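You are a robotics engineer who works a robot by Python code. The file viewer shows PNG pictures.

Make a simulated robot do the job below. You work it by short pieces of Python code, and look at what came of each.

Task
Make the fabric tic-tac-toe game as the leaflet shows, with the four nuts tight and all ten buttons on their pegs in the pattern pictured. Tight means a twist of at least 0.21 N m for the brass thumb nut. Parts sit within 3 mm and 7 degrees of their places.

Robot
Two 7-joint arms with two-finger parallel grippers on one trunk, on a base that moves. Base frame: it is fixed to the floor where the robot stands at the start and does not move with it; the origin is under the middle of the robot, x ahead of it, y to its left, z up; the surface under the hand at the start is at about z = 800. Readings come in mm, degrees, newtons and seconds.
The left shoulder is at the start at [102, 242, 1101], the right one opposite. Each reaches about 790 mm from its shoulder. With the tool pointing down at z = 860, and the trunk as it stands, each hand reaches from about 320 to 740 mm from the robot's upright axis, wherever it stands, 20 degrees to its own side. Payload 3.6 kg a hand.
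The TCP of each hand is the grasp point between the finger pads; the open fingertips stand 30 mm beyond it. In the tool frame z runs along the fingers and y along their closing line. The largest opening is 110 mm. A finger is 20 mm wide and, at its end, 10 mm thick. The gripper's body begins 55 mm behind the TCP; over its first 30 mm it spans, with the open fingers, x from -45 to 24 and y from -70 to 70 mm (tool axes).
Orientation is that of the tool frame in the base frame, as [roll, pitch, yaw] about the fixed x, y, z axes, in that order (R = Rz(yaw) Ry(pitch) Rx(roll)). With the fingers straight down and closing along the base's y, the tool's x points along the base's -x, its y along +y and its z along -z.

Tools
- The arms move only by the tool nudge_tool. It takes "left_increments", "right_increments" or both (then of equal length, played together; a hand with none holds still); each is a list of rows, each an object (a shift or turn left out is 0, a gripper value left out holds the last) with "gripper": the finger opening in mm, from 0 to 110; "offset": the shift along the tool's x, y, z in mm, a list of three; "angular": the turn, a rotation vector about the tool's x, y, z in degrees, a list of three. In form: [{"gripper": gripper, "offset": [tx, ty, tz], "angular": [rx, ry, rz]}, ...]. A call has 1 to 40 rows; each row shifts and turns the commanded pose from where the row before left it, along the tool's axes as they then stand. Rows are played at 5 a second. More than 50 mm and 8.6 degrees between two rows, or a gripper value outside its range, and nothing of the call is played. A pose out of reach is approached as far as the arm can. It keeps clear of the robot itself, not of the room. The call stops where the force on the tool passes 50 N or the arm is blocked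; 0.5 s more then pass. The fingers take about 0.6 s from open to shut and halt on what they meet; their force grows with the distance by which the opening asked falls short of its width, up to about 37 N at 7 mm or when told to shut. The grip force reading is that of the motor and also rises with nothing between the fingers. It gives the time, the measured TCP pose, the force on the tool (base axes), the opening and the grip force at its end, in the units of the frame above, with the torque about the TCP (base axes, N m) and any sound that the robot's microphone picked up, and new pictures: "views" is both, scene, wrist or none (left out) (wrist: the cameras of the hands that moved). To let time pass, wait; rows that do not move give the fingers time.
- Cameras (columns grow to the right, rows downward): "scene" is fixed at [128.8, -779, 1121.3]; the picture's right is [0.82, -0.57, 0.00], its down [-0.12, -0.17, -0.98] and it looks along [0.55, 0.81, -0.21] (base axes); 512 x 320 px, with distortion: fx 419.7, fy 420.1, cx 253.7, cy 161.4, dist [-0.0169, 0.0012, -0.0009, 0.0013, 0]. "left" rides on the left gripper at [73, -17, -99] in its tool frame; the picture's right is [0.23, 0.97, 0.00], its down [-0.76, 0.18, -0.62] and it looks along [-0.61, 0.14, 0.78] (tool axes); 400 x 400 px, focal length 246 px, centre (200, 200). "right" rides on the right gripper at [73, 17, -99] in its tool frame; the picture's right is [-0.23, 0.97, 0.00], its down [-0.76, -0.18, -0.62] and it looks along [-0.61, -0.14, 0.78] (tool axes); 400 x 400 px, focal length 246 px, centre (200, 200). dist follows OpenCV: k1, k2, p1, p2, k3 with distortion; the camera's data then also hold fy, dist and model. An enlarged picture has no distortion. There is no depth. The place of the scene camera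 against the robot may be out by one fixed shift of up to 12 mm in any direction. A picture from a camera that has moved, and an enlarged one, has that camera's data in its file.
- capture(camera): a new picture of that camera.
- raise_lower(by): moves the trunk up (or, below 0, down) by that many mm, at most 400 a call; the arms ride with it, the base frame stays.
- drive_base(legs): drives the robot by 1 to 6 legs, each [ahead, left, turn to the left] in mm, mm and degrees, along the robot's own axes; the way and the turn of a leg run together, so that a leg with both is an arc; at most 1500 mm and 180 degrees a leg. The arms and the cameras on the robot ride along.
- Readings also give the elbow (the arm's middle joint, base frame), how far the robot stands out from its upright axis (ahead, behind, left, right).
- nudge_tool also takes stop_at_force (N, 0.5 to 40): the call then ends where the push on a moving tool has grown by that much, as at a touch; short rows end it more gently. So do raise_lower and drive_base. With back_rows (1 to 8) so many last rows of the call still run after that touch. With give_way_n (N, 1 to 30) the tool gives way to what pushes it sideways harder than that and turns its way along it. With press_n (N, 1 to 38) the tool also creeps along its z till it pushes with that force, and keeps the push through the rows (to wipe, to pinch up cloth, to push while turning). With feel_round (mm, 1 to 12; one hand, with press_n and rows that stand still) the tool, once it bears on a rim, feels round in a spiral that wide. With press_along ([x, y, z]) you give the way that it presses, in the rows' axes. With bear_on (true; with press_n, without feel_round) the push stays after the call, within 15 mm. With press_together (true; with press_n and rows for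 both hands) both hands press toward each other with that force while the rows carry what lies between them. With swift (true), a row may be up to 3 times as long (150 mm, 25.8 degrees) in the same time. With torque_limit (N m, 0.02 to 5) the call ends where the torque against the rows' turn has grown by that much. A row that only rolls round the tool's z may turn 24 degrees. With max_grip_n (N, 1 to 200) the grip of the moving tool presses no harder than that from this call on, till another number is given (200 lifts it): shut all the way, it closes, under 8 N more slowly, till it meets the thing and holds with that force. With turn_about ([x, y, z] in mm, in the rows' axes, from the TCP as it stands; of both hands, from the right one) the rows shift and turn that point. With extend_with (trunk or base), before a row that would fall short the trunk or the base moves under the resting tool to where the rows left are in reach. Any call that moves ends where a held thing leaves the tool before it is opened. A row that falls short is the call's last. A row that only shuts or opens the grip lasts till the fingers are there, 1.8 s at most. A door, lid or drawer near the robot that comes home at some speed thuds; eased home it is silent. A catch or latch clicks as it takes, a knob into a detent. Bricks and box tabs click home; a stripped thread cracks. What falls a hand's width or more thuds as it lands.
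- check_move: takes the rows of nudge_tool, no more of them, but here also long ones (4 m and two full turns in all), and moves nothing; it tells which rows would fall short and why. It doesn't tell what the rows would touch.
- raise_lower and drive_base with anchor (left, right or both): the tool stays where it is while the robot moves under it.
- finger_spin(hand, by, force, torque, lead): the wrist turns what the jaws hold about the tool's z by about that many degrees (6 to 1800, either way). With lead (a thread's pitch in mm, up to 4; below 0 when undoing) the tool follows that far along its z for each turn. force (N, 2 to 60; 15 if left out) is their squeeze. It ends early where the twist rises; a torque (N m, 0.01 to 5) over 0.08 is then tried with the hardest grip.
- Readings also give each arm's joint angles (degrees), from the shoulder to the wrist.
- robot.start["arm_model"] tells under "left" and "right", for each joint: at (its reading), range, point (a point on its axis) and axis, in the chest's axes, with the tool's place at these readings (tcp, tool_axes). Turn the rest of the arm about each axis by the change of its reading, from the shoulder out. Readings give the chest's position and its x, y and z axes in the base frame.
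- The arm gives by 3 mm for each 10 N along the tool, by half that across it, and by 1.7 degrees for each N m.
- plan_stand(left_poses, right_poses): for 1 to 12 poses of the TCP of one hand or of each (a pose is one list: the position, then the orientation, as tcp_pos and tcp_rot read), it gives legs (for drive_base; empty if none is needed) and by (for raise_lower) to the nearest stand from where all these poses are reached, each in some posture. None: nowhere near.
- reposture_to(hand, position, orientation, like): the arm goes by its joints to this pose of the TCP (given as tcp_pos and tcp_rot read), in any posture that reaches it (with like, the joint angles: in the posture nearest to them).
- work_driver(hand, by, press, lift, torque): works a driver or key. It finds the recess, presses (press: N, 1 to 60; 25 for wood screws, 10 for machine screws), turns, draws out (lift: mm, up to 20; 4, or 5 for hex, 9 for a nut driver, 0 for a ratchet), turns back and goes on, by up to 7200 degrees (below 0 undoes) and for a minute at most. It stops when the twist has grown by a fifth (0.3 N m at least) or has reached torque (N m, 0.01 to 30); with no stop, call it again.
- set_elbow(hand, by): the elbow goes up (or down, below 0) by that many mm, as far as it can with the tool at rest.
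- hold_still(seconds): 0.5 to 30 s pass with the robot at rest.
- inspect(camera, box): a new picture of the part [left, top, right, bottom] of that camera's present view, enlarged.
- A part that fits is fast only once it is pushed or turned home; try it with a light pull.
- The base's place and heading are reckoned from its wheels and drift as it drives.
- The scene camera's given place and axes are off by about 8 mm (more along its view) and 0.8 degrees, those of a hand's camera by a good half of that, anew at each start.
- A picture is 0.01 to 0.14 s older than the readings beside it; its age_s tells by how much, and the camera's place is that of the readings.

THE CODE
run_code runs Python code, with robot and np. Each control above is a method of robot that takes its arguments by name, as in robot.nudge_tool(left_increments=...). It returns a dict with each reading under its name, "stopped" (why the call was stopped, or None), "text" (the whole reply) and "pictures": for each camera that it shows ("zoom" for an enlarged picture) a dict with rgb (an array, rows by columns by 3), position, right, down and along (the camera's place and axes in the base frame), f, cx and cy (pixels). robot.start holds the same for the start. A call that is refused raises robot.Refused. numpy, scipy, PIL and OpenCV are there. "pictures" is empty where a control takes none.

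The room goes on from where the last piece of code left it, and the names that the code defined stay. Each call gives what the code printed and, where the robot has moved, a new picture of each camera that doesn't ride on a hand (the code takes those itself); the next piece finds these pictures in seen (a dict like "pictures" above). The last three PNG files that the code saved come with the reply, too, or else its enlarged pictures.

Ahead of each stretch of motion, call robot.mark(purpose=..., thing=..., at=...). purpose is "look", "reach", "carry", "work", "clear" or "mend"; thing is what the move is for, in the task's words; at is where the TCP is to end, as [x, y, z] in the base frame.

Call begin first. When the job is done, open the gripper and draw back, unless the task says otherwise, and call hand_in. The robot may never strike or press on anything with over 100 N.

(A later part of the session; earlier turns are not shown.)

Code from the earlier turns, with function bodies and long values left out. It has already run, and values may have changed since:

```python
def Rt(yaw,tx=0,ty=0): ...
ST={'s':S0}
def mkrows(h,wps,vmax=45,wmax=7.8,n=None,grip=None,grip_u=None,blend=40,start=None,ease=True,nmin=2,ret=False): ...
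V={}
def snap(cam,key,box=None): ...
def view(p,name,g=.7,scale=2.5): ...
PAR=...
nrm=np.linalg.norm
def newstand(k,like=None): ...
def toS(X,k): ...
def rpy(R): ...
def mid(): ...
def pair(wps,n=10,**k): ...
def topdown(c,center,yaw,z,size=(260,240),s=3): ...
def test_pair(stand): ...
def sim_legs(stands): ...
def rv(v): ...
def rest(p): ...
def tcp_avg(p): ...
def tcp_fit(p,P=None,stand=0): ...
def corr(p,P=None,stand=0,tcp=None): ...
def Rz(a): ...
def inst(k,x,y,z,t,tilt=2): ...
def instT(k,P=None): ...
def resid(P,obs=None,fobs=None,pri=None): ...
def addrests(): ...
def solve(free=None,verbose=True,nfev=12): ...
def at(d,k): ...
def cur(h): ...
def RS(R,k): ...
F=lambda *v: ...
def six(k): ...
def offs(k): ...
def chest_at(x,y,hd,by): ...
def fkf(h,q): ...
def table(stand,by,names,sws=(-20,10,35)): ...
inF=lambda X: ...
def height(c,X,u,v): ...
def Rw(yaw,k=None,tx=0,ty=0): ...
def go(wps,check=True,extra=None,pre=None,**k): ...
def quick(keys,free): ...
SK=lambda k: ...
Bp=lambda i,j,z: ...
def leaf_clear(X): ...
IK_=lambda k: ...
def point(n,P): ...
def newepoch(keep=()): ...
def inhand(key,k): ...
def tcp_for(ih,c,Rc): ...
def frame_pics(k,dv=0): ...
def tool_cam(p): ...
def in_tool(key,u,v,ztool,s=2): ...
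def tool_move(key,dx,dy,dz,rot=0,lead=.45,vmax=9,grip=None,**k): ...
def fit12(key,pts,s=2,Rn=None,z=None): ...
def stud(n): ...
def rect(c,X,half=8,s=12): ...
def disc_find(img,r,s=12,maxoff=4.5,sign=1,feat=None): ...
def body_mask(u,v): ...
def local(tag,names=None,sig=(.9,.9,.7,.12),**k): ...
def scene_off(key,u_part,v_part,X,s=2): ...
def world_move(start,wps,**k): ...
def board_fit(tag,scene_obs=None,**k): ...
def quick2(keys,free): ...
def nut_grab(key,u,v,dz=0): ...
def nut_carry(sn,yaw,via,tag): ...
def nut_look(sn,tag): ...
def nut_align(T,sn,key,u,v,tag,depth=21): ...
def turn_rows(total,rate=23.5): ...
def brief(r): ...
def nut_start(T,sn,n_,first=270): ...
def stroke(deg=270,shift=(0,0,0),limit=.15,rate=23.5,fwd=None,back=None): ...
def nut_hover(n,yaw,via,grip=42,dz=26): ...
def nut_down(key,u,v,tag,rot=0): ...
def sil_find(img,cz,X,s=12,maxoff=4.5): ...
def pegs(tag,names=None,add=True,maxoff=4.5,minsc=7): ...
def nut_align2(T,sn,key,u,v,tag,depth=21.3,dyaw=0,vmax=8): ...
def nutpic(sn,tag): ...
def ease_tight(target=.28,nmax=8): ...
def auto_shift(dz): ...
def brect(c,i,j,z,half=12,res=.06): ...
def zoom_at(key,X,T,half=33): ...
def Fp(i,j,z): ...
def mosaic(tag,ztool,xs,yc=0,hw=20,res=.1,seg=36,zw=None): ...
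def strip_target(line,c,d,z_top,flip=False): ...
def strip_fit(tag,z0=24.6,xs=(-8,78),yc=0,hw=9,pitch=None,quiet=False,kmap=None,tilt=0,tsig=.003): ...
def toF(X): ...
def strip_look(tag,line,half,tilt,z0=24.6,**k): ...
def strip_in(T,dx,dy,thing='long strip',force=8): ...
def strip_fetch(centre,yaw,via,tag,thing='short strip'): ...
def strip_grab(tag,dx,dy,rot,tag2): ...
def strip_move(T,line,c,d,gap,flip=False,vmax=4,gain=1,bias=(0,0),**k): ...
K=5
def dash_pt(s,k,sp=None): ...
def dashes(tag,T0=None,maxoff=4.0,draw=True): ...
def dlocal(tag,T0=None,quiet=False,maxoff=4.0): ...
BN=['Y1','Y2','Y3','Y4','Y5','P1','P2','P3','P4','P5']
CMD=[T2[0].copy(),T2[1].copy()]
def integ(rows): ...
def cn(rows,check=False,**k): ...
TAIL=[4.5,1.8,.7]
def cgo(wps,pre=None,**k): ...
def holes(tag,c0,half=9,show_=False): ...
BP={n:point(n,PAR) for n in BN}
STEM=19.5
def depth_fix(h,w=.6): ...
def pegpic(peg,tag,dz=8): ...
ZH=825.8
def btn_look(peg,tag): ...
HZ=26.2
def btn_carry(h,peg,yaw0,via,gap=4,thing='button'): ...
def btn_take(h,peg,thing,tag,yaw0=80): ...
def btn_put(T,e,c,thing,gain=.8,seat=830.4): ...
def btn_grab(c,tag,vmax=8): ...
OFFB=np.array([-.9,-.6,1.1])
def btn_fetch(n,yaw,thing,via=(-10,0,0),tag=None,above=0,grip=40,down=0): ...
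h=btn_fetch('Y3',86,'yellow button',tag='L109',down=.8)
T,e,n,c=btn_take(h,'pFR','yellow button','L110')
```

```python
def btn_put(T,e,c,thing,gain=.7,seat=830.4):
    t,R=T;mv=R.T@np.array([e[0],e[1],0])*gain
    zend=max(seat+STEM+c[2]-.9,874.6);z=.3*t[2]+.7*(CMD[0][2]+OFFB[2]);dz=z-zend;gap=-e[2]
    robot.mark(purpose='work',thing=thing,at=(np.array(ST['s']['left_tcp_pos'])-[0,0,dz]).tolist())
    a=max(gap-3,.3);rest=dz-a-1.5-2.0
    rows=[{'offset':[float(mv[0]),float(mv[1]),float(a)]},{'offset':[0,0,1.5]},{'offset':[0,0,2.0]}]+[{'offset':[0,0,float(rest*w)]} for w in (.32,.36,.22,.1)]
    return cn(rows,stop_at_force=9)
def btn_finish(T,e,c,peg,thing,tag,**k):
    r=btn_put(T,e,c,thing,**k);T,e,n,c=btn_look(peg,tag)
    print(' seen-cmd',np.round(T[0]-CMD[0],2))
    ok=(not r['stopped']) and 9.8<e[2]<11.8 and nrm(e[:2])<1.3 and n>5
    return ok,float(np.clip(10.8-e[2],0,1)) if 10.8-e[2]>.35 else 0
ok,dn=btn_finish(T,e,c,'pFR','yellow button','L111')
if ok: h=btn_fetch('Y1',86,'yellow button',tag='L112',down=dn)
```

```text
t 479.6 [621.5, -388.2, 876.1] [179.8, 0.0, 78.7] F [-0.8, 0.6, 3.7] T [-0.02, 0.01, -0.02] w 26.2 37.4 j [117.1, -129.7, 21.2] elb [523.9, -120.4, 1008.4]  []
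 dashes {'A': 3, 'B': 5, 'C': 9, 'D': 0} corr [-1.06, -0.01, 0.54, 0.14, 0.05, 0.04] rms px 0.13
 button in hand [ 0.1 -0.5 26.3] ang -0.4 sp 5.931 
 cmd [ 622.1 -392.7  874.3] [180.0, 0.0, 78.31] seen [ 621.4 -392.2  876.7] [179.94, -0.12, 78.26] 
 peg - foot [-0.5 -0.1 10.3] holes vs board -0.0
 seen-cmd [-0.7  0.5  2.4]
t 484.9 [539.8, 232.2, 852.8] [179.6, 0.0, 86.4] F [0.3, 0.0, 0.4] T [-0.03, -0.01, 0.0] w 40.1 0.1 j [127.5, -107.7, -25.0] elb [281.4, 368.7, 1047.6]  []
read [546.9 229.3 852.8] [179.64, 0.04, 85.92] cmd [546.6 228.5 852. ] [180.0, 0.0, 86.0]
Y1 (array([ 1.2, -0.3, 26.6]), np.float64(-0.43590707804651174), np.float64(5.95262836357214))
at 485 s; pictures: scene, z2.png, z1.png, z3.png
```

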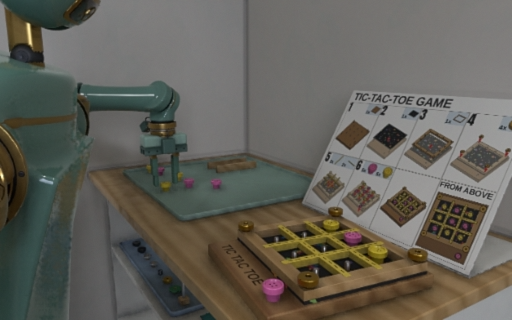

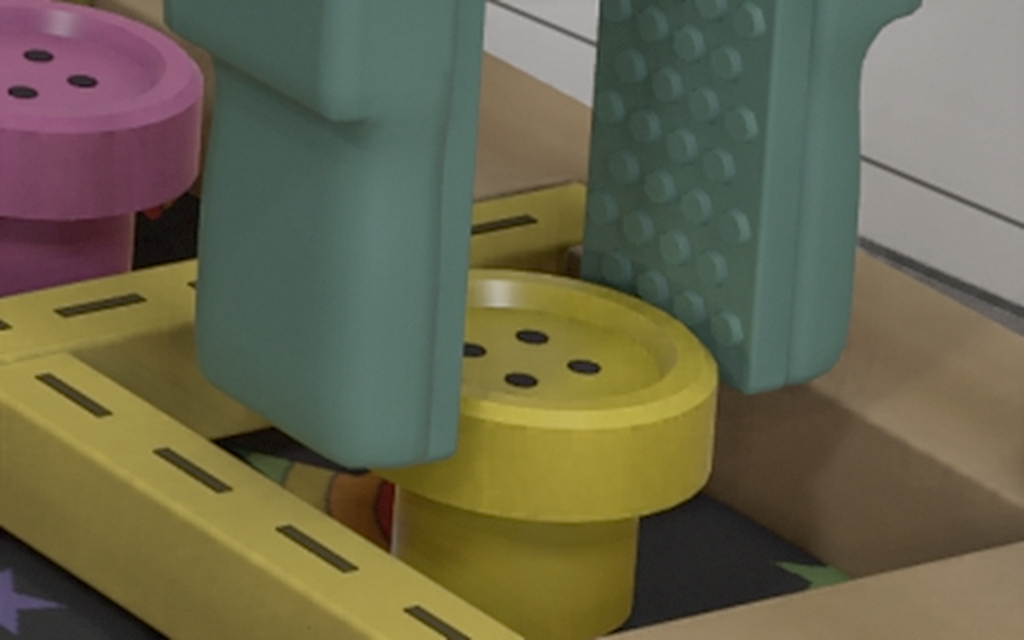

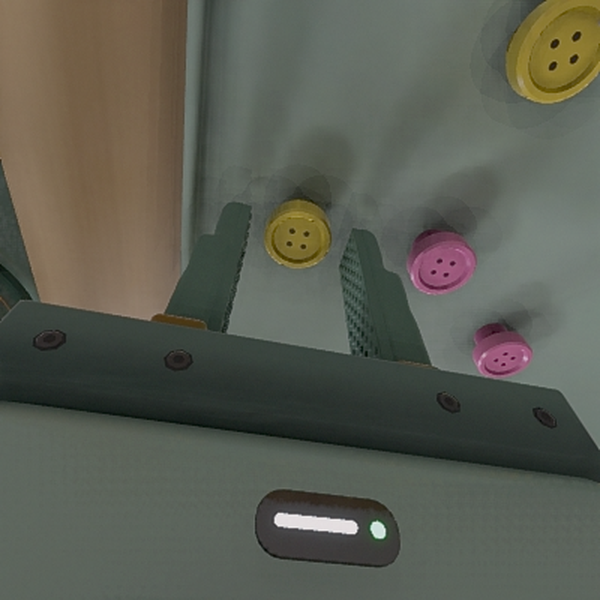

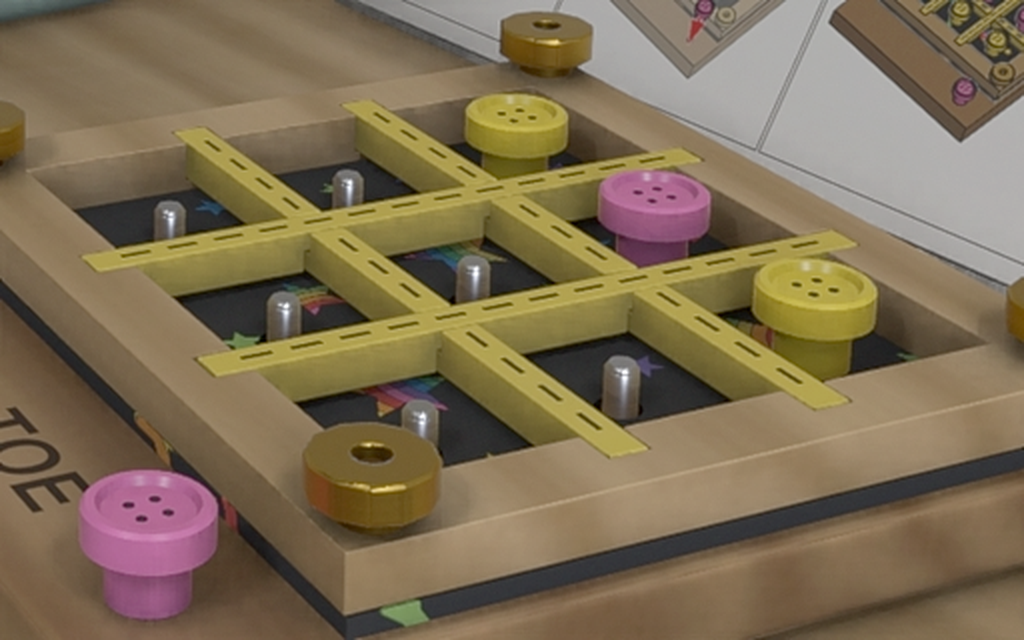

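```python
OFFB=np.array([-.85,-.3,1.1])
def btn_finish(T,e,c,peg,thing,tag,**k):
    r=btn_put(T,e,c,thing,seat=830.6,**k);Fz=r['left_contact_force'][2];T,e,n,c=btn_look(peg,tag)
    print(' seen-cmd',np.round(T[0]-CMD[0],2))
    ok=(not r['stopped']) and 9.6<e[2]<11.8 and nrm(e[:2])<1.3 and n>5
    return ok,float(np.clip(10.7-e[2],0,1)) if (10.7-e[2]>.35 and Fz<1.5) else 0
T,e,n,c=btn_take(h,'pML','yellow button','L113')
```

```text
t 485.9 [540.3, 233.6, 852.3] [179.6, 0.0, 86.4] F [0.2, 0.6, 0.8] T [0.03, 0.01, 0.02] w 25.8 37.1 j [127.6, -107.8, -25.4] elb [281.4, 368.7, 1047.6]  []
in hand (array([ 0.1, -0.4, 26.2]), np.float64(-0.46145645059726803), np.float64(5.925834599327425))
t 489.8 [590.9, -255.5, 888.9] [179.9, 0.0, 78.7] F [-0.1, -1.0, -0.3] T [0.0, 0.01, -0.01] w 25.8 37.3 j [134.4, -132.3, 40.8] elb [582.3, 24.2, 1010.6]  []
 dashes {'A': 1, 'B': 2, 'C': 0, 'D': 7} corr [-1.42, -0.73, 0.94, 0.12, -0.05, -0.08] rms px 0.18
 button in hand [-0.1 -0.4 26.3] ang -0.5 sp 5.928 
 cmd [ 593.6 -260.4  890. ] [180.0, 0.0, 78.19] seen [ 592.3 -260.7  890.5] [179.89, -0.08, 78.11] 
 peg - foot [ 0.3  0.  -3.4] holes vs board -0.1
at 490 s; pictures: scene, z2.png, z1.png
```

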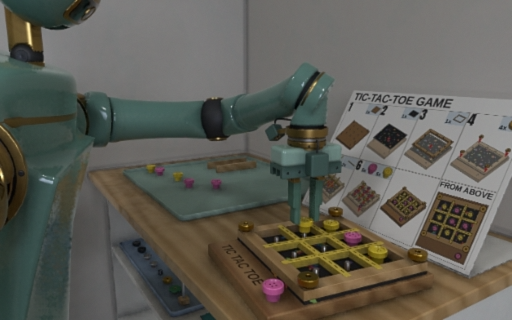

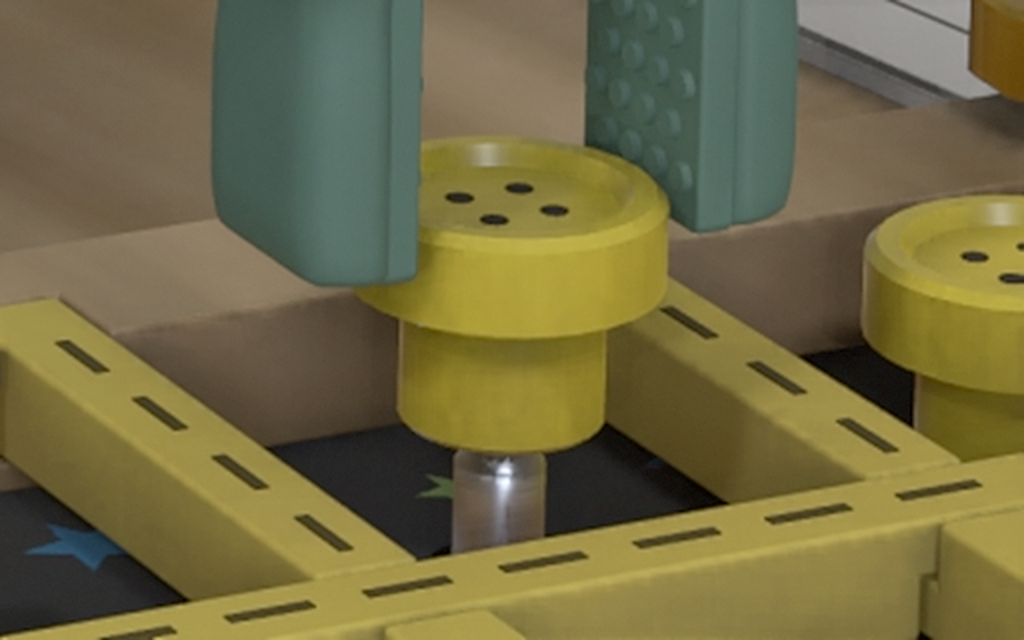

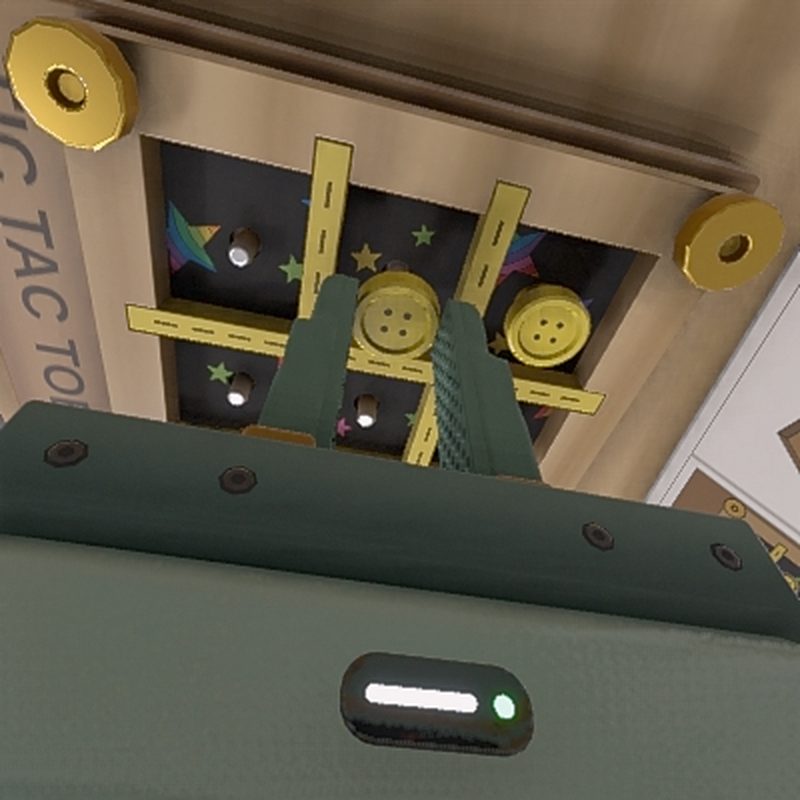

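```python
ok,dn=btn_finish(T,e,c,'pML','yellow button','L114')
if ok: h=btn_fetch('P4',70,'pink button',tag='L115',down=dn)
```

```text
t 491.5 [592.8, -256.2, 876.8] [-180.0, -0.1, 78.7] F [-1.8, 1.0, 2.5] T [0.03, 0.03, -0.07] w 25.8 36.3 j [132.0, -131.5, 39.8] elb [577.7, 25.6, 999.9]  []
 dashes {'A': 1, 'B': 2, 'C': 0, 'D': 7} corr [-0.84, -0.23, 0.19, 0.11, -0.04, -0.06] rms px 0.11
 button in hand [-0.1 -0.5 26.4] ang -0.5 sp 5.924 
 cmd [ 593.8 -260.4  874.6] [180.0, 0.0, 78.19] seen [ 593.1 -260.8  876.8] [179.96, -0.17, 78.08] 
 peg - foot [-0.5  0.  10.4] holes vs board -0.1
 seen-cmd [-0.6 -0.4  2.2]
t 495.4 [660.6, 179.1, 851.4] [179.9, 0.0, 70.5] F [0.3, -0.8, 0.4] T [0.03, -0.01, 0.01] w 39.9 0.1 j [127.5, -113.7, -33.9] elb [416.7, 333.1, 1026.0]  []
read [667.3 173.8 852.1] [179.88, 0.0, 70.0] cmd [666.6 173.7 852. ] [180.0, 0.0, 70.0]
P4 (array([ 1.4,  0.9, 26.2]), np.float64(3.680117035527701), np.float64(5.952678599339214))
at 495 s; pictures: scene, z2.png, z1.png, z3.png
```

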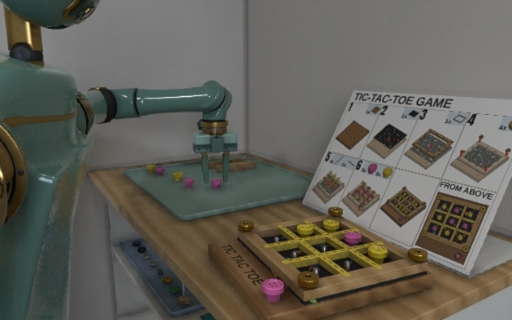

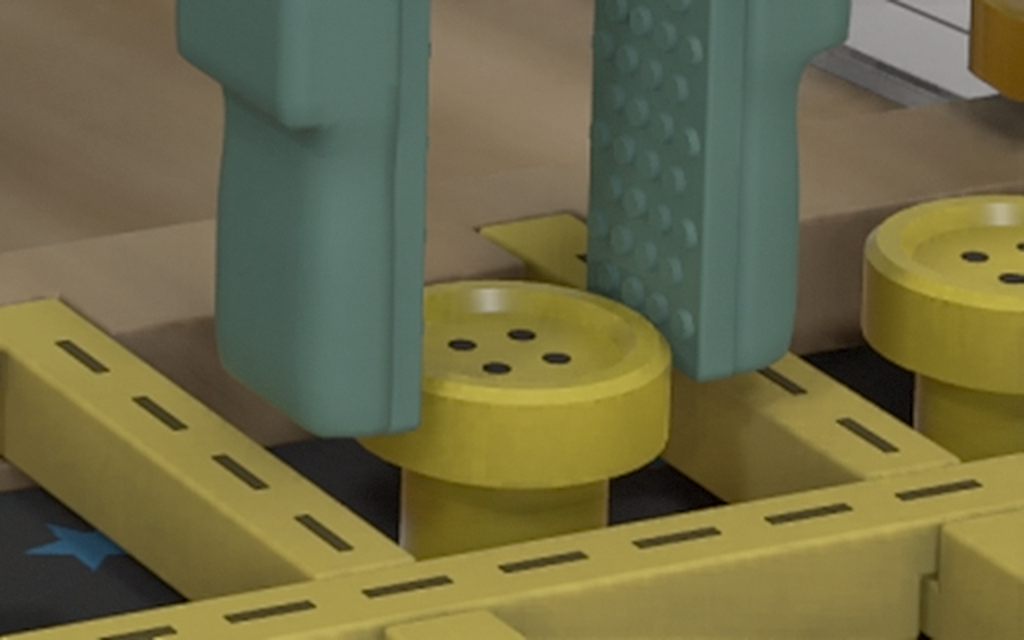

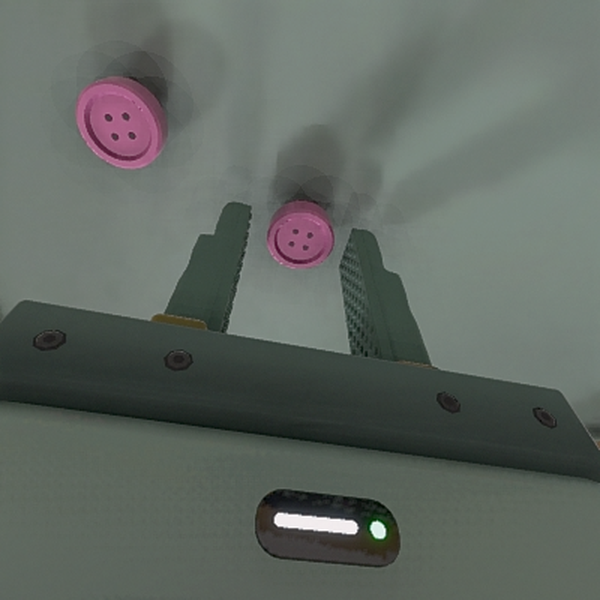

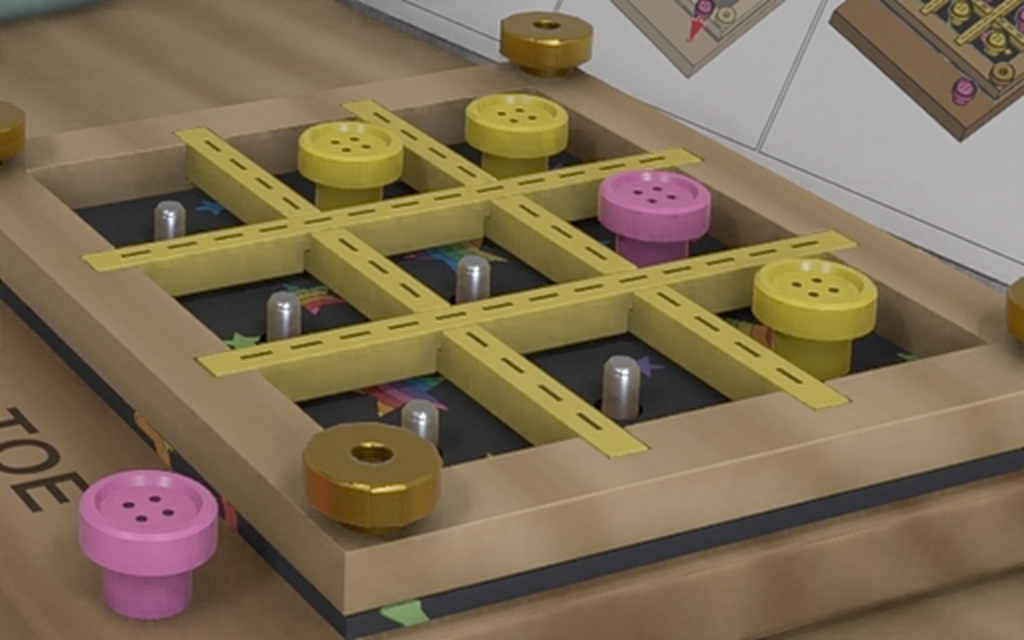

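```python
for n_b in BN: BP[n_b]=point(n_b,PAR)+[1.1,3.3,0]
OFFB=np.array([-.7,-.3,1.1])
def btn_cycle(h,peg,thing,tag,nxt=None):
    if h is None or nrm(h[0][:2])>4.5: print('button not found as expected');return
    g=btn_take(h,peg,thing,'L%d'%tag)
    if not g: return
    T,e,n,c=g;LAST[:]=g
    if n<7 or nrm(e[:2])>2.2 or not -6<e[2]<-2: print('hover needs a look');return
    ok,dn=btn_finish(T,e,c,peg,thing,'L%d'%(tag+1))
    if not ok: print('not seated as expected');return
    if nxt: return btn_fetch(nxt[0],nxt[1],nxt[2],tag='L%d'%(tag+2),down=dn)
    return dn
LAST=[]
h=btn_cycle(h,'pMM','pink button',116,('P2',86,'pink button'))
```

```text
t 496.3 [660.6, 178.9, 852.6] [179.9, 0.0, 70.6] F [-0.4, 0.6, 0.4] T [0.02, 0.0, -0.02] w 25.7 37.1 j [127.7, -114.2, -33.9] elb [416.8, 333.7, 1025.3]  []
in hand (array([ 0.5, -0.4, 26.2]), np.float64(3.7885184224645627), np.float64(5.940587834542155))
t 500.3 [579.9, -317.7, 890.9] [179.9, 0.0, 83.0] F [-0.5, 0.6, 0.6] T [0.03, -0.02, 0.03] w 25.7 36.8 j [131.5, -126.5, 41.3] elb [566.9, -31.8, 1026.6]  []
 dashes {'A': 4, 'B': 3, 'C': 7, 'D': 11} corr [-1.3, -0.04, 0.13, 0.22, -0.05, -0.13] rms px 0.16
 button in hand [ 0.5 -0.4 26.2] ang 3.8 sp 5.937 
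 cmd [ 581.2 -321.4  889.8] [180.0, 0.0, 82.44] seen [ 580.7 -321.4  890.3] [179.89, -0.14, 82.34] 
 peg - foot [-0.3 -0.3 -3.4] holes vs board -0.1
t 501.9 [579.2, -317.7, 876.4] [179.9, 0.0, 83.1] F [-0.1, -0.5, 1.5] T [0.03, -0.01, -0.03] w 25.7 37.3 j [129.2, -125.4, 40.7] elb [567.2, -30.4, 1012.9]  []
 dashes {'A': 4, 'B': 3, 'C': 6, 'D': 9} corr [-1.04, -0.18, 0.76, 0.15, -0.02, -0.16] rms px 0.14
 button in hand [ 0.4 -0.4 26.2] ang 3.8 sp 5.932 
 cmd [ 581.  -321.6  874.4] [180.0, 0.0, 82.44] seen [ 580.1 -321.5  876.6] [179.86, -0.11, 82.36] 
 peg - foot [ 0.3 -0.1 10.4] holes vs board -0.1
 seen-cmd [-0.9  0.1  2.2]
t 506.6 [605.3, 231.0, 851.3] [179.8, 0.2, 86.4] F [0.5, -0.4, 0.3] T [0.0, 0.01, -0.05] w 40.1 0.1 j [127.7, -109.9, -25.7] elb [346.9, 359.8, 1039.5]  []
read [612.6 226.1 851.5] [179.81, 0.2, 85.84] cmd [611.7 224.9 852. ] [180.0, 0.0, 86.0]
P2 (array([-0.2, -0.1, 26. ]), np.float64(-0.48267584893230264), np.float64(5.933094721646125))
at 507 s; pictures: scene, z2.png, z1.png, z3.png
```

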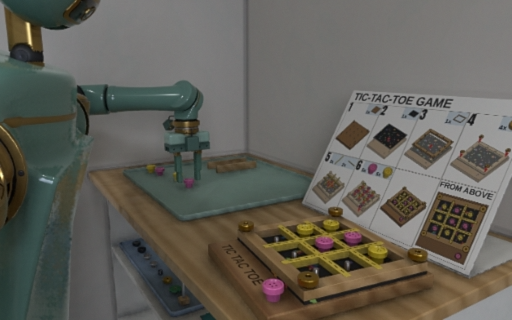

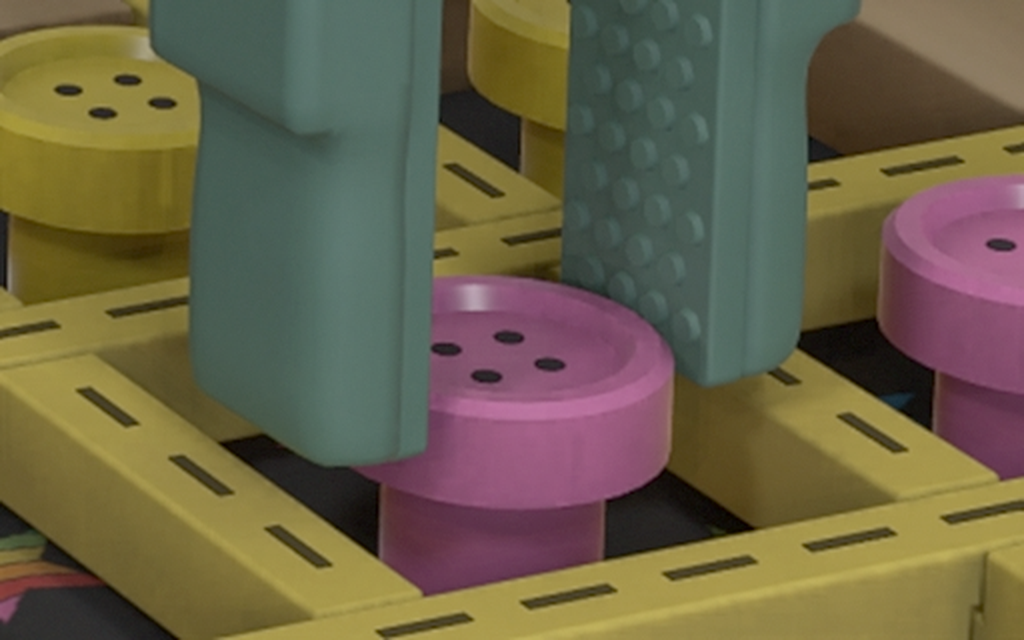

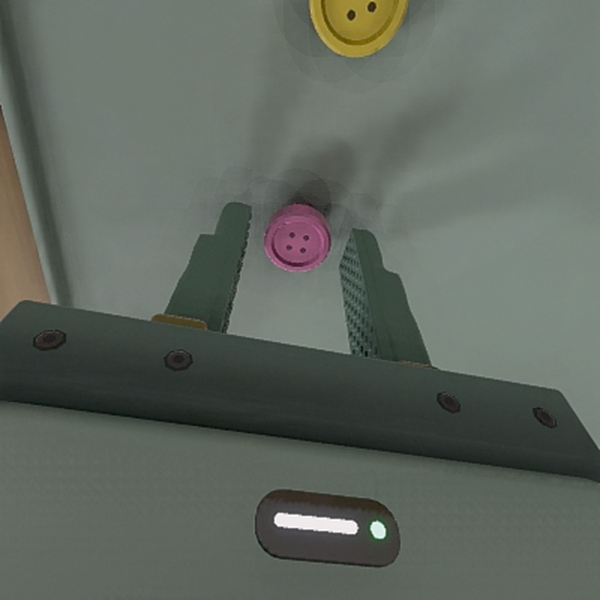

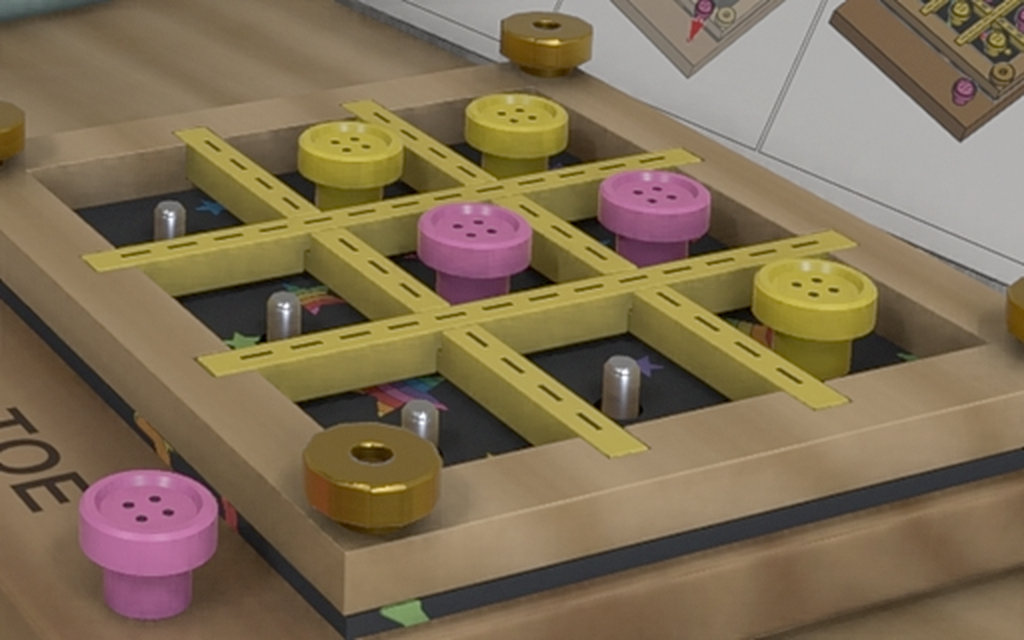

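```python
def btn_grab(c,tag,vmax=8):
    dz=c[2]-HZ
    rows=[{'offset':[float(c[0]),float(c[1]),float(dz)],'gripper':35},{'offset':[0,0,0]}] if nrm([c[0],c[1],dz])>.8 else []
    r=cn(rows+[{'gripper':0}])
    h=holes(tag,[0,0,HZ]);print('in hand',h);return h
h=btn_cycle(h,'pMR','pink button',119,('P3',94,'pink button'))
```

```text
t 507.1 [605.7, 230.8, 851.0] [179.8, 0.2, 86.4] F [0.6, -0.2, 0.8] T [0.01, -0.05, 0.0] w 26.3 36.7 j [127.7, -109.8, -25.7] elb [343.6, 359.5, 1038.3]  []
in hand (array([-0.3, -0.4, 26.2]), np.float64(-0.5351893976711892), np.float64(5.955064593590691))
t 511.4 [567.8, -376.5, 890.6] [-180.0, -0.1, 78.6] F [-0.2, 0.3, -1.3] T [-0.03, -0.01, -0.04] w 26.2 36.8 j [127.5, -130.4, 36.0] elb [539.5, -95.7, 1017.3]  []
 dashes {'A': 3, 'B': 3, 'C': 10, 'D': 0} corr [-0.75, -0.27, 0.35, 0.03, 0.01, -0.09] rms px 0.12
 button in hand [-0.2 -0.4 25.9] ang -0.5 sp 5.957 
 cmd [ 569.1 -381.1  889.6] [180.0, 0.0, 78.11] seen [ 568.3 -380.8  890.6] [-179.94, -0.08, 77.92] 
 peg - foot [ 0.2 -0.6 -4. ] holes vs board -0.2
t 513.1 [570.0, -377.0, 876.6] [-180.0, -0.2, 78.7] F [-0.7, 2.0, 1.1] T [0.08, -0.02, 0.02] w 26.2 37.1 j [125.1, -129.2, 34.9] elb [540.4, -94.4, 1009.3]  []
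 dashes {'A': 3, 'B': 3, 'C': 9, 'D': 0} corr [-1.43, -0.47, 0.74, 0.07, 0.08, -0.12] rms px 0.14
 button in hand [-0.2 -0.4 25.9] ang -0.5 sp 5.958 
 cmd [ 569.3 -381.5  874. ] [180.0, 0.0, 78.11] seen [ 568.9 -381.5  876.3] [-179.87, -0.14, 77.99] 
 peg - foot [-0.4  0.  10.4] holes vs board -0.1
 seen-cmd [-0.3  0.1  2.3]
t 518.5 [591.6, 399.1, 852.8] [179.9, 0.0, 94.4] F [-1.3, -0.3, 0.2] T [0.02, -0.03, 0.0] w 40.1 0.0 j [127.1, -113.8, -48.3] elb [303.5, 370.1, 1027.5]  []
read [600.1 394.4 853.4] [179.95, 0.04, 93.9] cmd [600.1 394.5 852. ] [180.0, 0.0, 94.0]
P3 (array([ 1.7, -0.3, 26.9]), np.float64(-5.194418791817668), np.float64(5.962584735146416))
at 519 s; pictures: scene, z2.png, z1.png, z3.png
```

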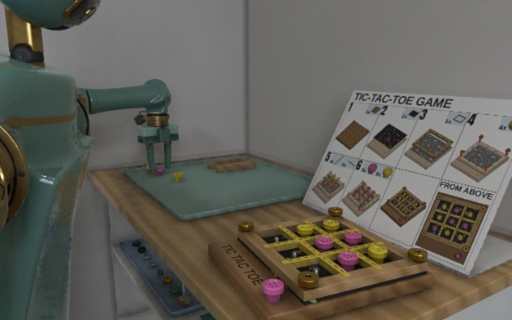

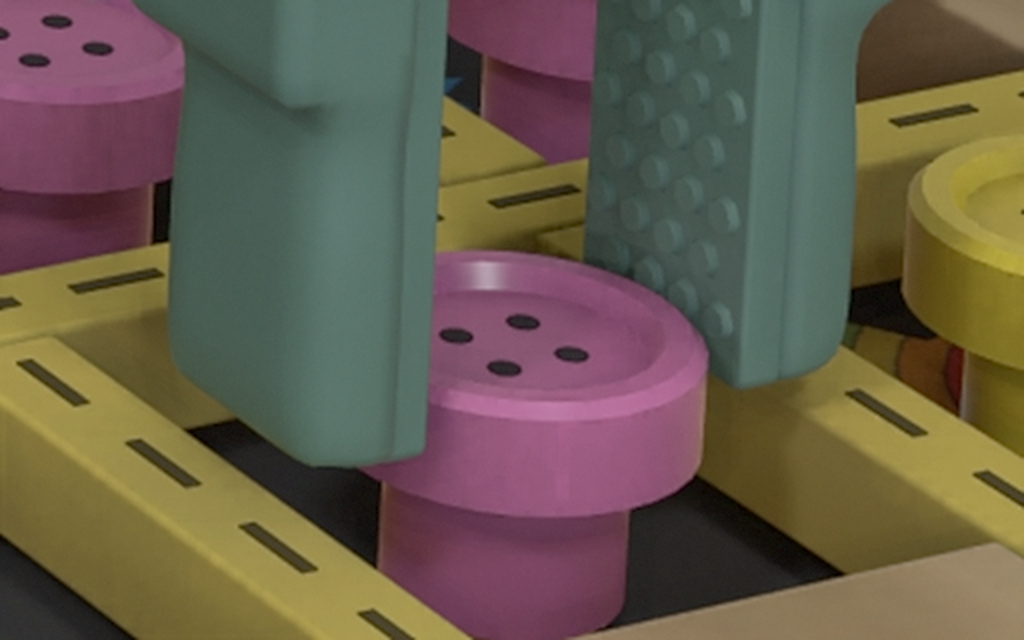

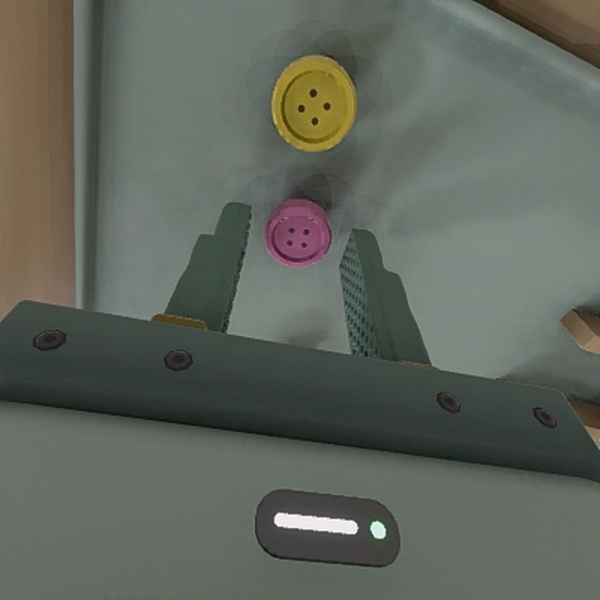

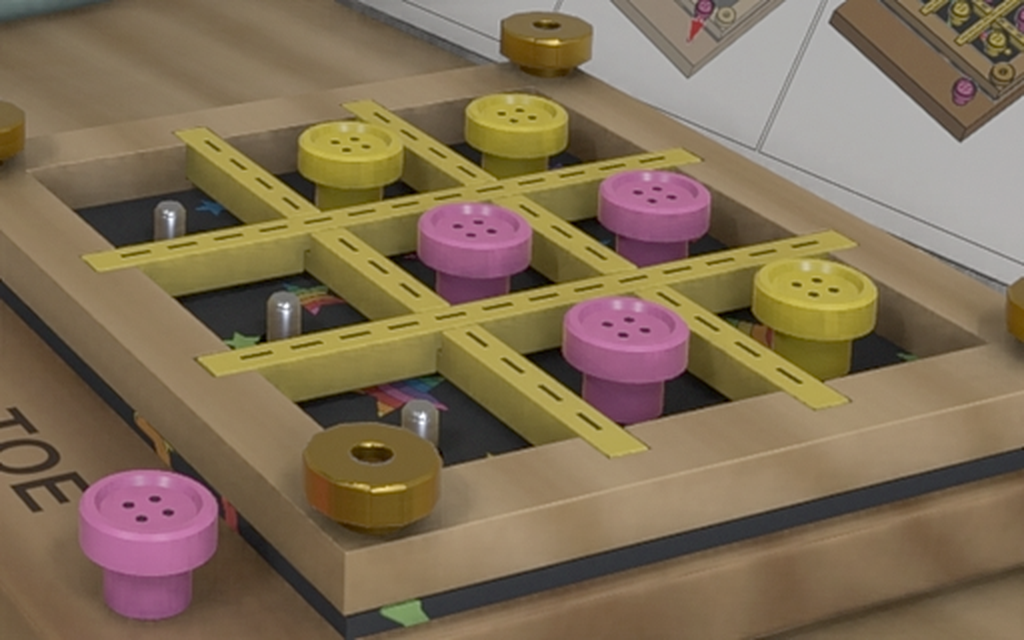

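```python
for n_b in BN: BP[n_b]=point(n_b,PAR)+[.9,3.8,0]
h=btn_cycle(h,'pNL','pink button',122,('Y4',102,'yellow button'))
```

```text
t 519.5 [592.1, 400.3, 851.7] [180.0, 0.0, 94.4] F [-0.4, 0.8, 1.0] T [-0.02, 0.0, 0.02] w 25.9 37.0 j [127.1, -113.7, -48.8] elb [303.5, 370.1, 1027.5]  []
in hand (array([-0.1, -0.4, 26.2]), np.float64(-5.28624106265022), np.float64(5.945877328738047))
t 524.0 [539.2, -246.1, 888.8] [179.8, 0.1, 73.7] F [0.0, -0.4, -0.8] T [-0.02, -0.01, 0.01] w 25.9 37.5 j [136.7, -130.7, 45.8] elb [581.0, 31.3, 1012.1]  []
 dashes {'A': 7, 'B': 0, 'C': 0, 'D': 7} corr [-1.33, -0.25, 0.42, 0.12, -0.06, -0.0] rms px 0.09
 button in hand [-0.1 -0.4 25.9] ang -5.3 sp 5.954 
 cmd [ 540.8 -249.9  889.7] [180.0, 0.0, 73.36] seen [ 539.9 -250.   890.1] [179.77, 0.0, 73.16] 
 peg - foot [ 0.1 -0.1 -3.4] holes vs board -0.1
t 525.7 [538.2, -245.1, 876.8] [179.8, 0.0, 73.6] F [-0.7, 1.6, 3.6] T [0.01, 0.08, -0.03] w 25.9 36.8 j [134.2, -130.0, 45.0] elb [578.7, 32.5, 1000.5]  []
 dashes {'A': 6, 'B': 1, 'C': 0, 'D': 7} corr [-0.95, -0.98, 0.26, 0.2, -0.08, 0.01] rms px 0.11
 button in hand [-0.2 -0.4 26.1] ang -5.4 sp 5.939 
 cmd [ 540.9 -249.9  874.3] [180.0, 0.0, 73.36] seen [ 540.1 -250.4  876.3] [179.81, -0.15, 73.13] 
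 peg - foot [-0.1  0.3 10.6] holes vs board -0.1
 seen-cmd [-0.8 -0.5  2.1]
t 531.1 [609.3, 309.3, 851.8] [179.9, 0.0, 102.5] F [0.3, 0.0, -0.1] T [0.0, -0.01, 0.03] w 40.0 0.1 j [127.5, -110.4, -25.1] elb [325.9, 366.4, 1037.2]  []
read [616.4 305.3 851.3] [179.92, -0.03, 101.93] cmd [617.  305.7 852. ] [-180.0, 0.0, 102.0]
Y4 (array([ 0.5, -0.1, 25.8]), np.float64(-14.856919126976521), np.float64(5.930371012492426))
at 531 s; pictures: scene, z2.png, z1.png, z3.png
```

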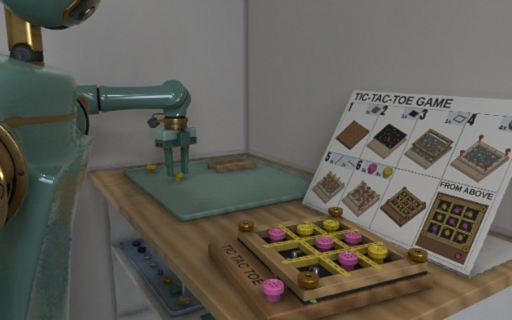

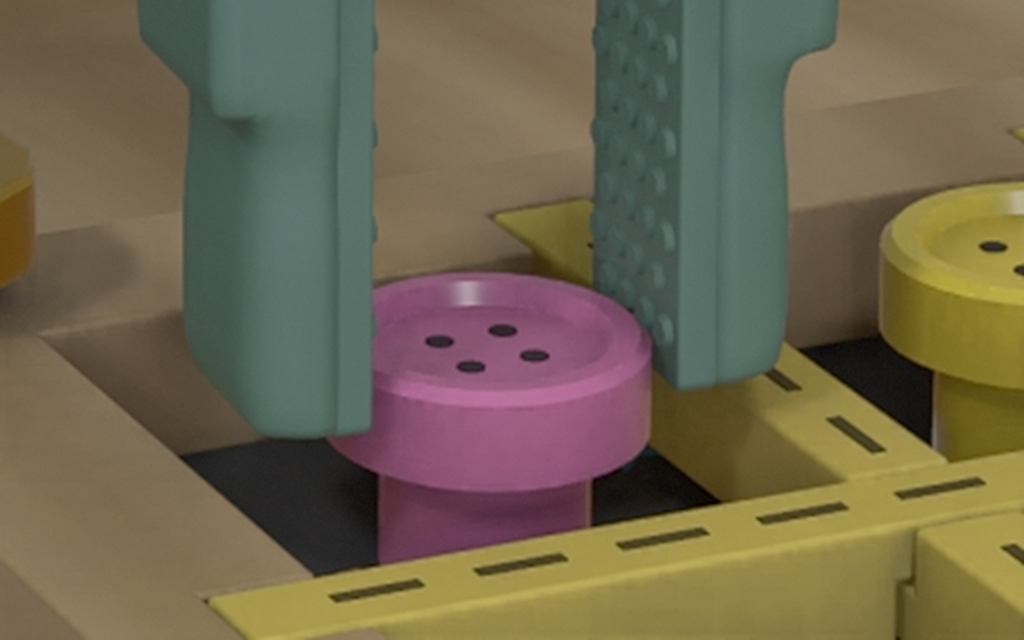

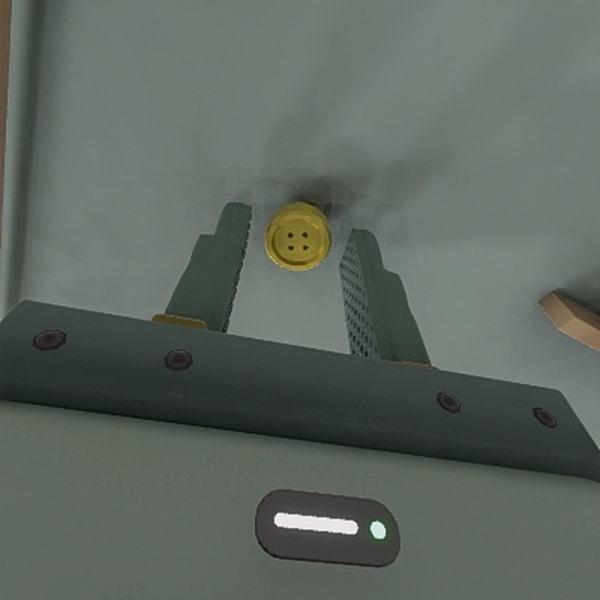

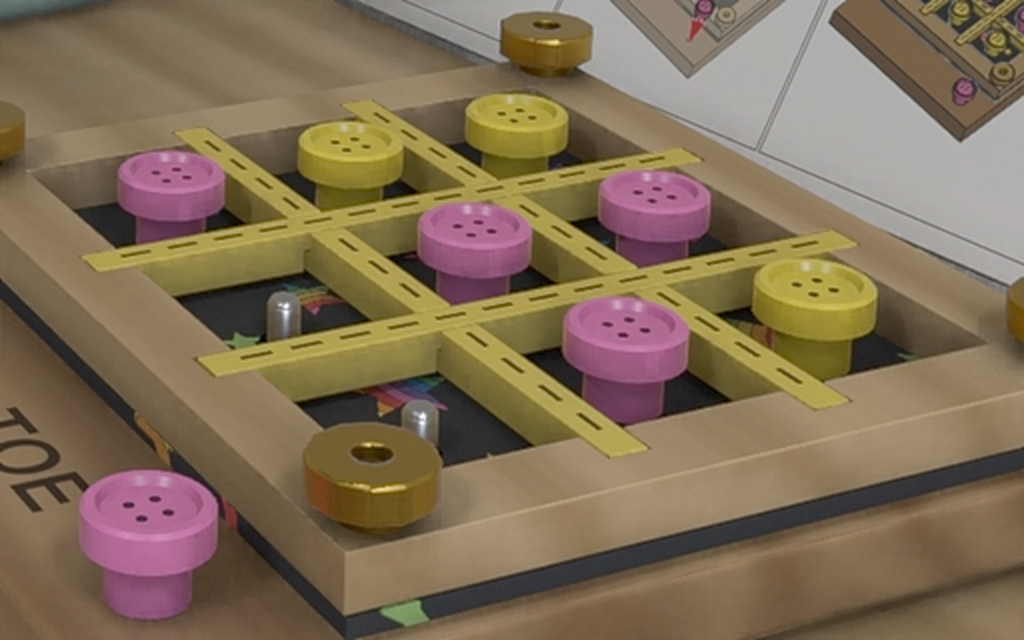

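```python
h=btn_cycle(h,'pNM','yellow button',125,('Y5',72,'yellow button'))
```

```text
t 531.6 [609.7, 309.2, 851.5] [179.9, 0.0, 102.5] F [0.1, 0.0, 0.5] T [0.02, 0.0, 0.02] w 26.2 36.9 j [127.5, -110.4, -25.1] elb [325.9, 366.4, 1037.2]  []
in hand (array([ 0.4, -0.2, 26.2]), np.float64(-15.052232693131742), np.float64(5.954643569876662))
t 535.9 [525.7, -306.0, 890.7] [179.9, 0.1, 64.3] F [-0.1, 0.1, -0.4] T [-0.02, -0.02, 0.01] w 26.2 37.3 j [134.8, -132.5, 37.8] elb [567.8, -28.0, 1008.9]  []
 dashes {'A': 9, 'B': 2, 'C': 9, 'D': 7} corr [-0.77, -0.99, -0.07, 0.2, -0.11, 0.01] rms px 0.10
 button in hand [ 0.5 -0.3 25.9] ang -15.0 sp 5.960 
 cmd [ 528.3 -310.8  889.6] [180.0, 0.0, 63.6] seen [ 527.1 -310.9  890.5] [179.88, -0.09, 63.77] 
 peg - foot [ 0.5 -0.1 -3.8] holes vs board 0.1
t 537.5 [526.9, -307.0, 876.5] [179.9, 0.0, 64.3] F [-1.1, 1.0, 3.3] T [0.08, 0.06, -0.01] w 26.2 37.3 j [132.3, -131.8, 37.0] elb [570.1, -27.7, 995.3]  []
 dashes {'A': 8, 'B': 1, 'C': 9, 'D': 7} corr [-1.3, -0.29, -0.31, 0.25, -0.16, 0.04] rms px 0.12
 button in hand [ 0.5 -0.3 25.9] ang -15.0 sp 5.961 
 cmd [ 528.6 -310.9  874. ] [180.0, 0.0, 63.6] seen [ 527.3 -311.2  876.1] [179.85, -0.25, 63.78] 
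 peg - foot [ 0.1  0.  10.5] holes vs board 0.1
 seen-cmd [-1.2 -0.3  2.1]
t 542.8 [584.1, 448.3, 852.6] [179.7, 0.1, 72.5] F [0.3, -0.1, 0.2] T [0.01, -0.03, 0.0] w 40.5 0.1 j [126.2, -114.8, -80.0] elb [305.1, 369.6, 1024.0]  []
read [593.6 444.6 852.7] [179.7, 0.1, 71.9] cmd [591.7 443.7 852. ] [180.0, 0.0, 72.0]
Y5 (array([-0.7, -2.4, 26.5]), np.float64(5.053134741060752), np.float64(5.959452281902557))
at 543 s; pictures: scene, z2.png, z1.png, z3.png
```

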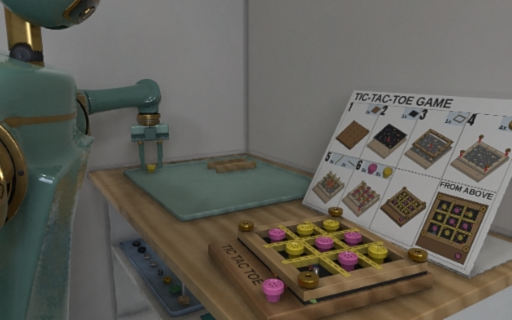

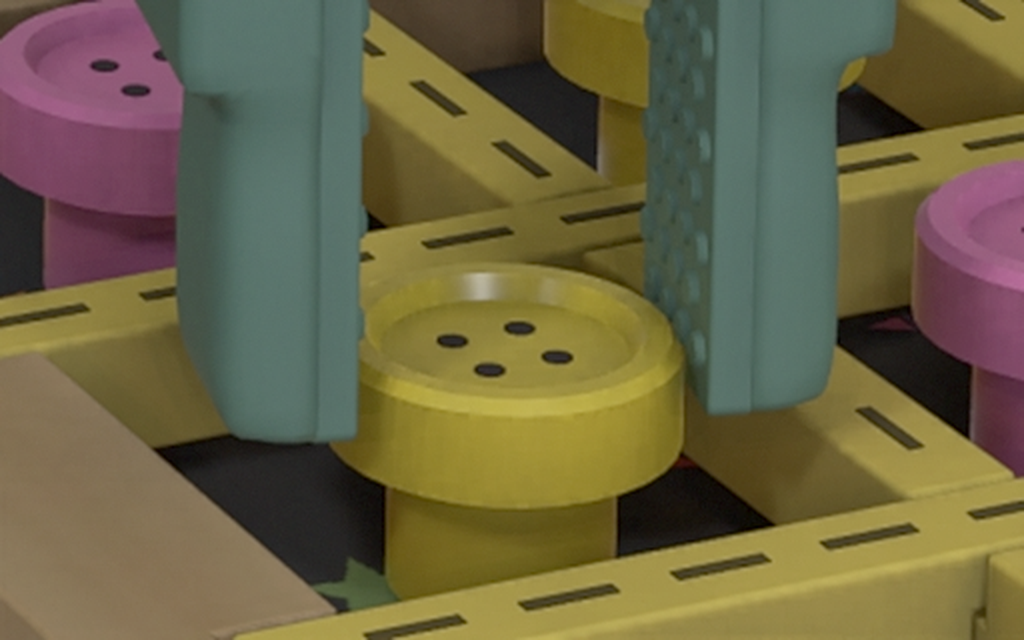

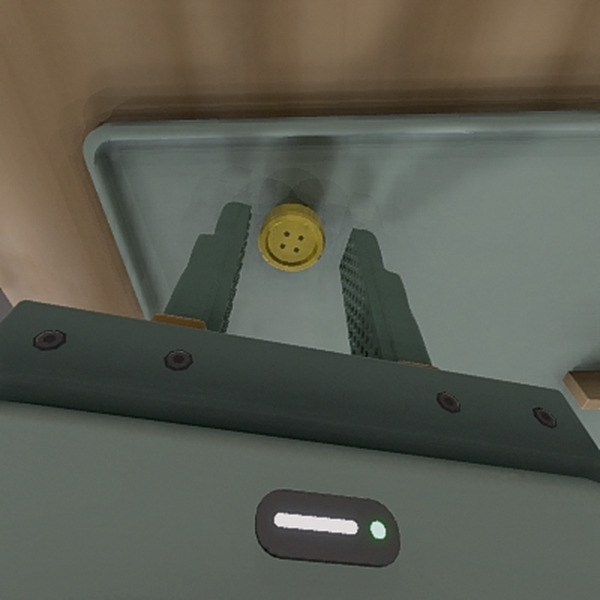

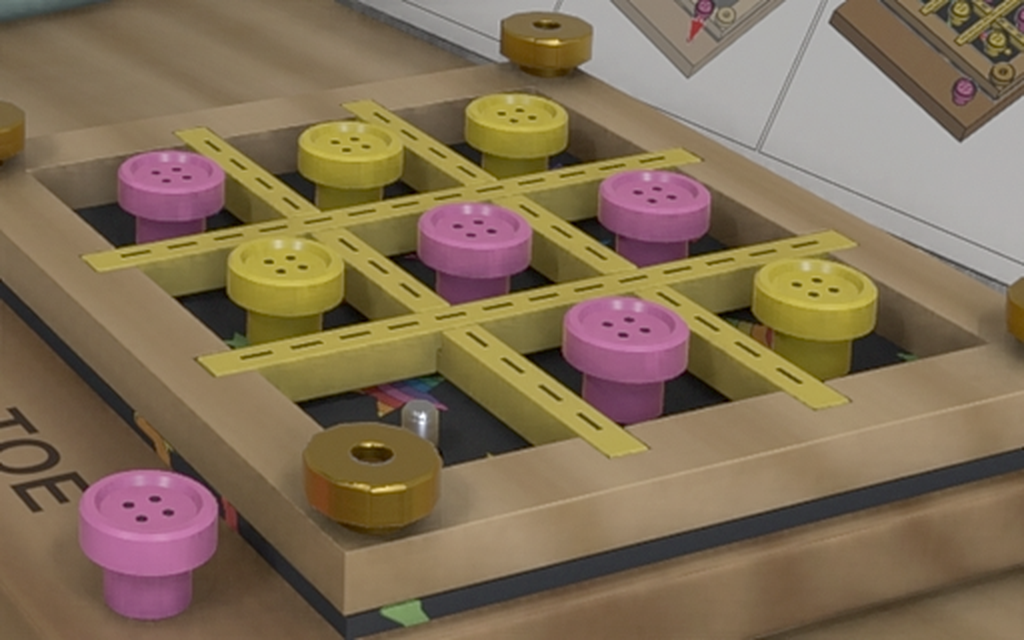

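```python
dn=btn_cycle(h,'pNR','yellow button',128);print(dn)
```

```text
t 543.9 [582.7, 448.1, 853.6] [179.8, 0.1, 72.5] F [-0.2, -0.2, 0.8] T [-0.02, -0.03, -0.03] w 25.9 37.2 j [126.3, -114.9, -79.8] elb [303.7, 368.8, 1026.6]  []
in hand (array([ 0.1, -0.4, 26.2]), np.float64(5.1838757529291755), np.float64(5.95786810034358))
t 549.2 [514.7, -367.4, 890.6] [179.8, 0.0, 84.1] F [0.0, 0.6, 0.0] T [-0.01, -0.01, -0.03] w 25.9 36.7 j [131.6, -126.1, 51.6] elb [546.0, -85.5, 1025.5]  []
 dashes {'A': 7, 'B': 3, 'C': 7, 'D': 2} corr [-1.13, -0.27, 0.0, 0.21, -0.11, 0.08] rms px 0.09
 button in hand [ 0.1 -0.4 25.9] ang 5.2 sp 5.960 
 cmd [ 516.6 -370.9  889.6] [180.0, 0.0, 83.84] seen [ 514.8 -371.1  890.3] [179.72, -0.21, 83.69] 
 peg - foot [ 0.8 -0.2 -3.6] holes vs board -0.2
t 550.9 [515.4, -368.0, 874.6] [179.8, 0.0, 84.1] F [-0.2, 0.2, 0.3] T [0.01, 0.03, -0.02] w 25.9 37.5 j [128.7, -126.6, 51.3] elb [546.4, -85.3, 1010.9]  []
 dashes {'A': 6, 'B': 3, 'C': 9, 'D': 1} corr [-0.2, 0.04, 1.32, 0.25, -0.07, 0.07] rms px 0.09
 button in hand [ 0.1 -0.4 25.9] ang 5.3 sp 5.958 
 cmd [ 517.1 -371.1  874.1] [180.0, 0.0, 83.84] seen [ 516.  -371.3  875.9] [179.77, -0.22, 83.72] 
 peg - foot [-0.4  0.1 10.8] holes vs board -0.2
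 seen-cmd [-1.1 -0.2  1.8]
0
at 551 s; pictures: scene, z1.png, z2.png
```

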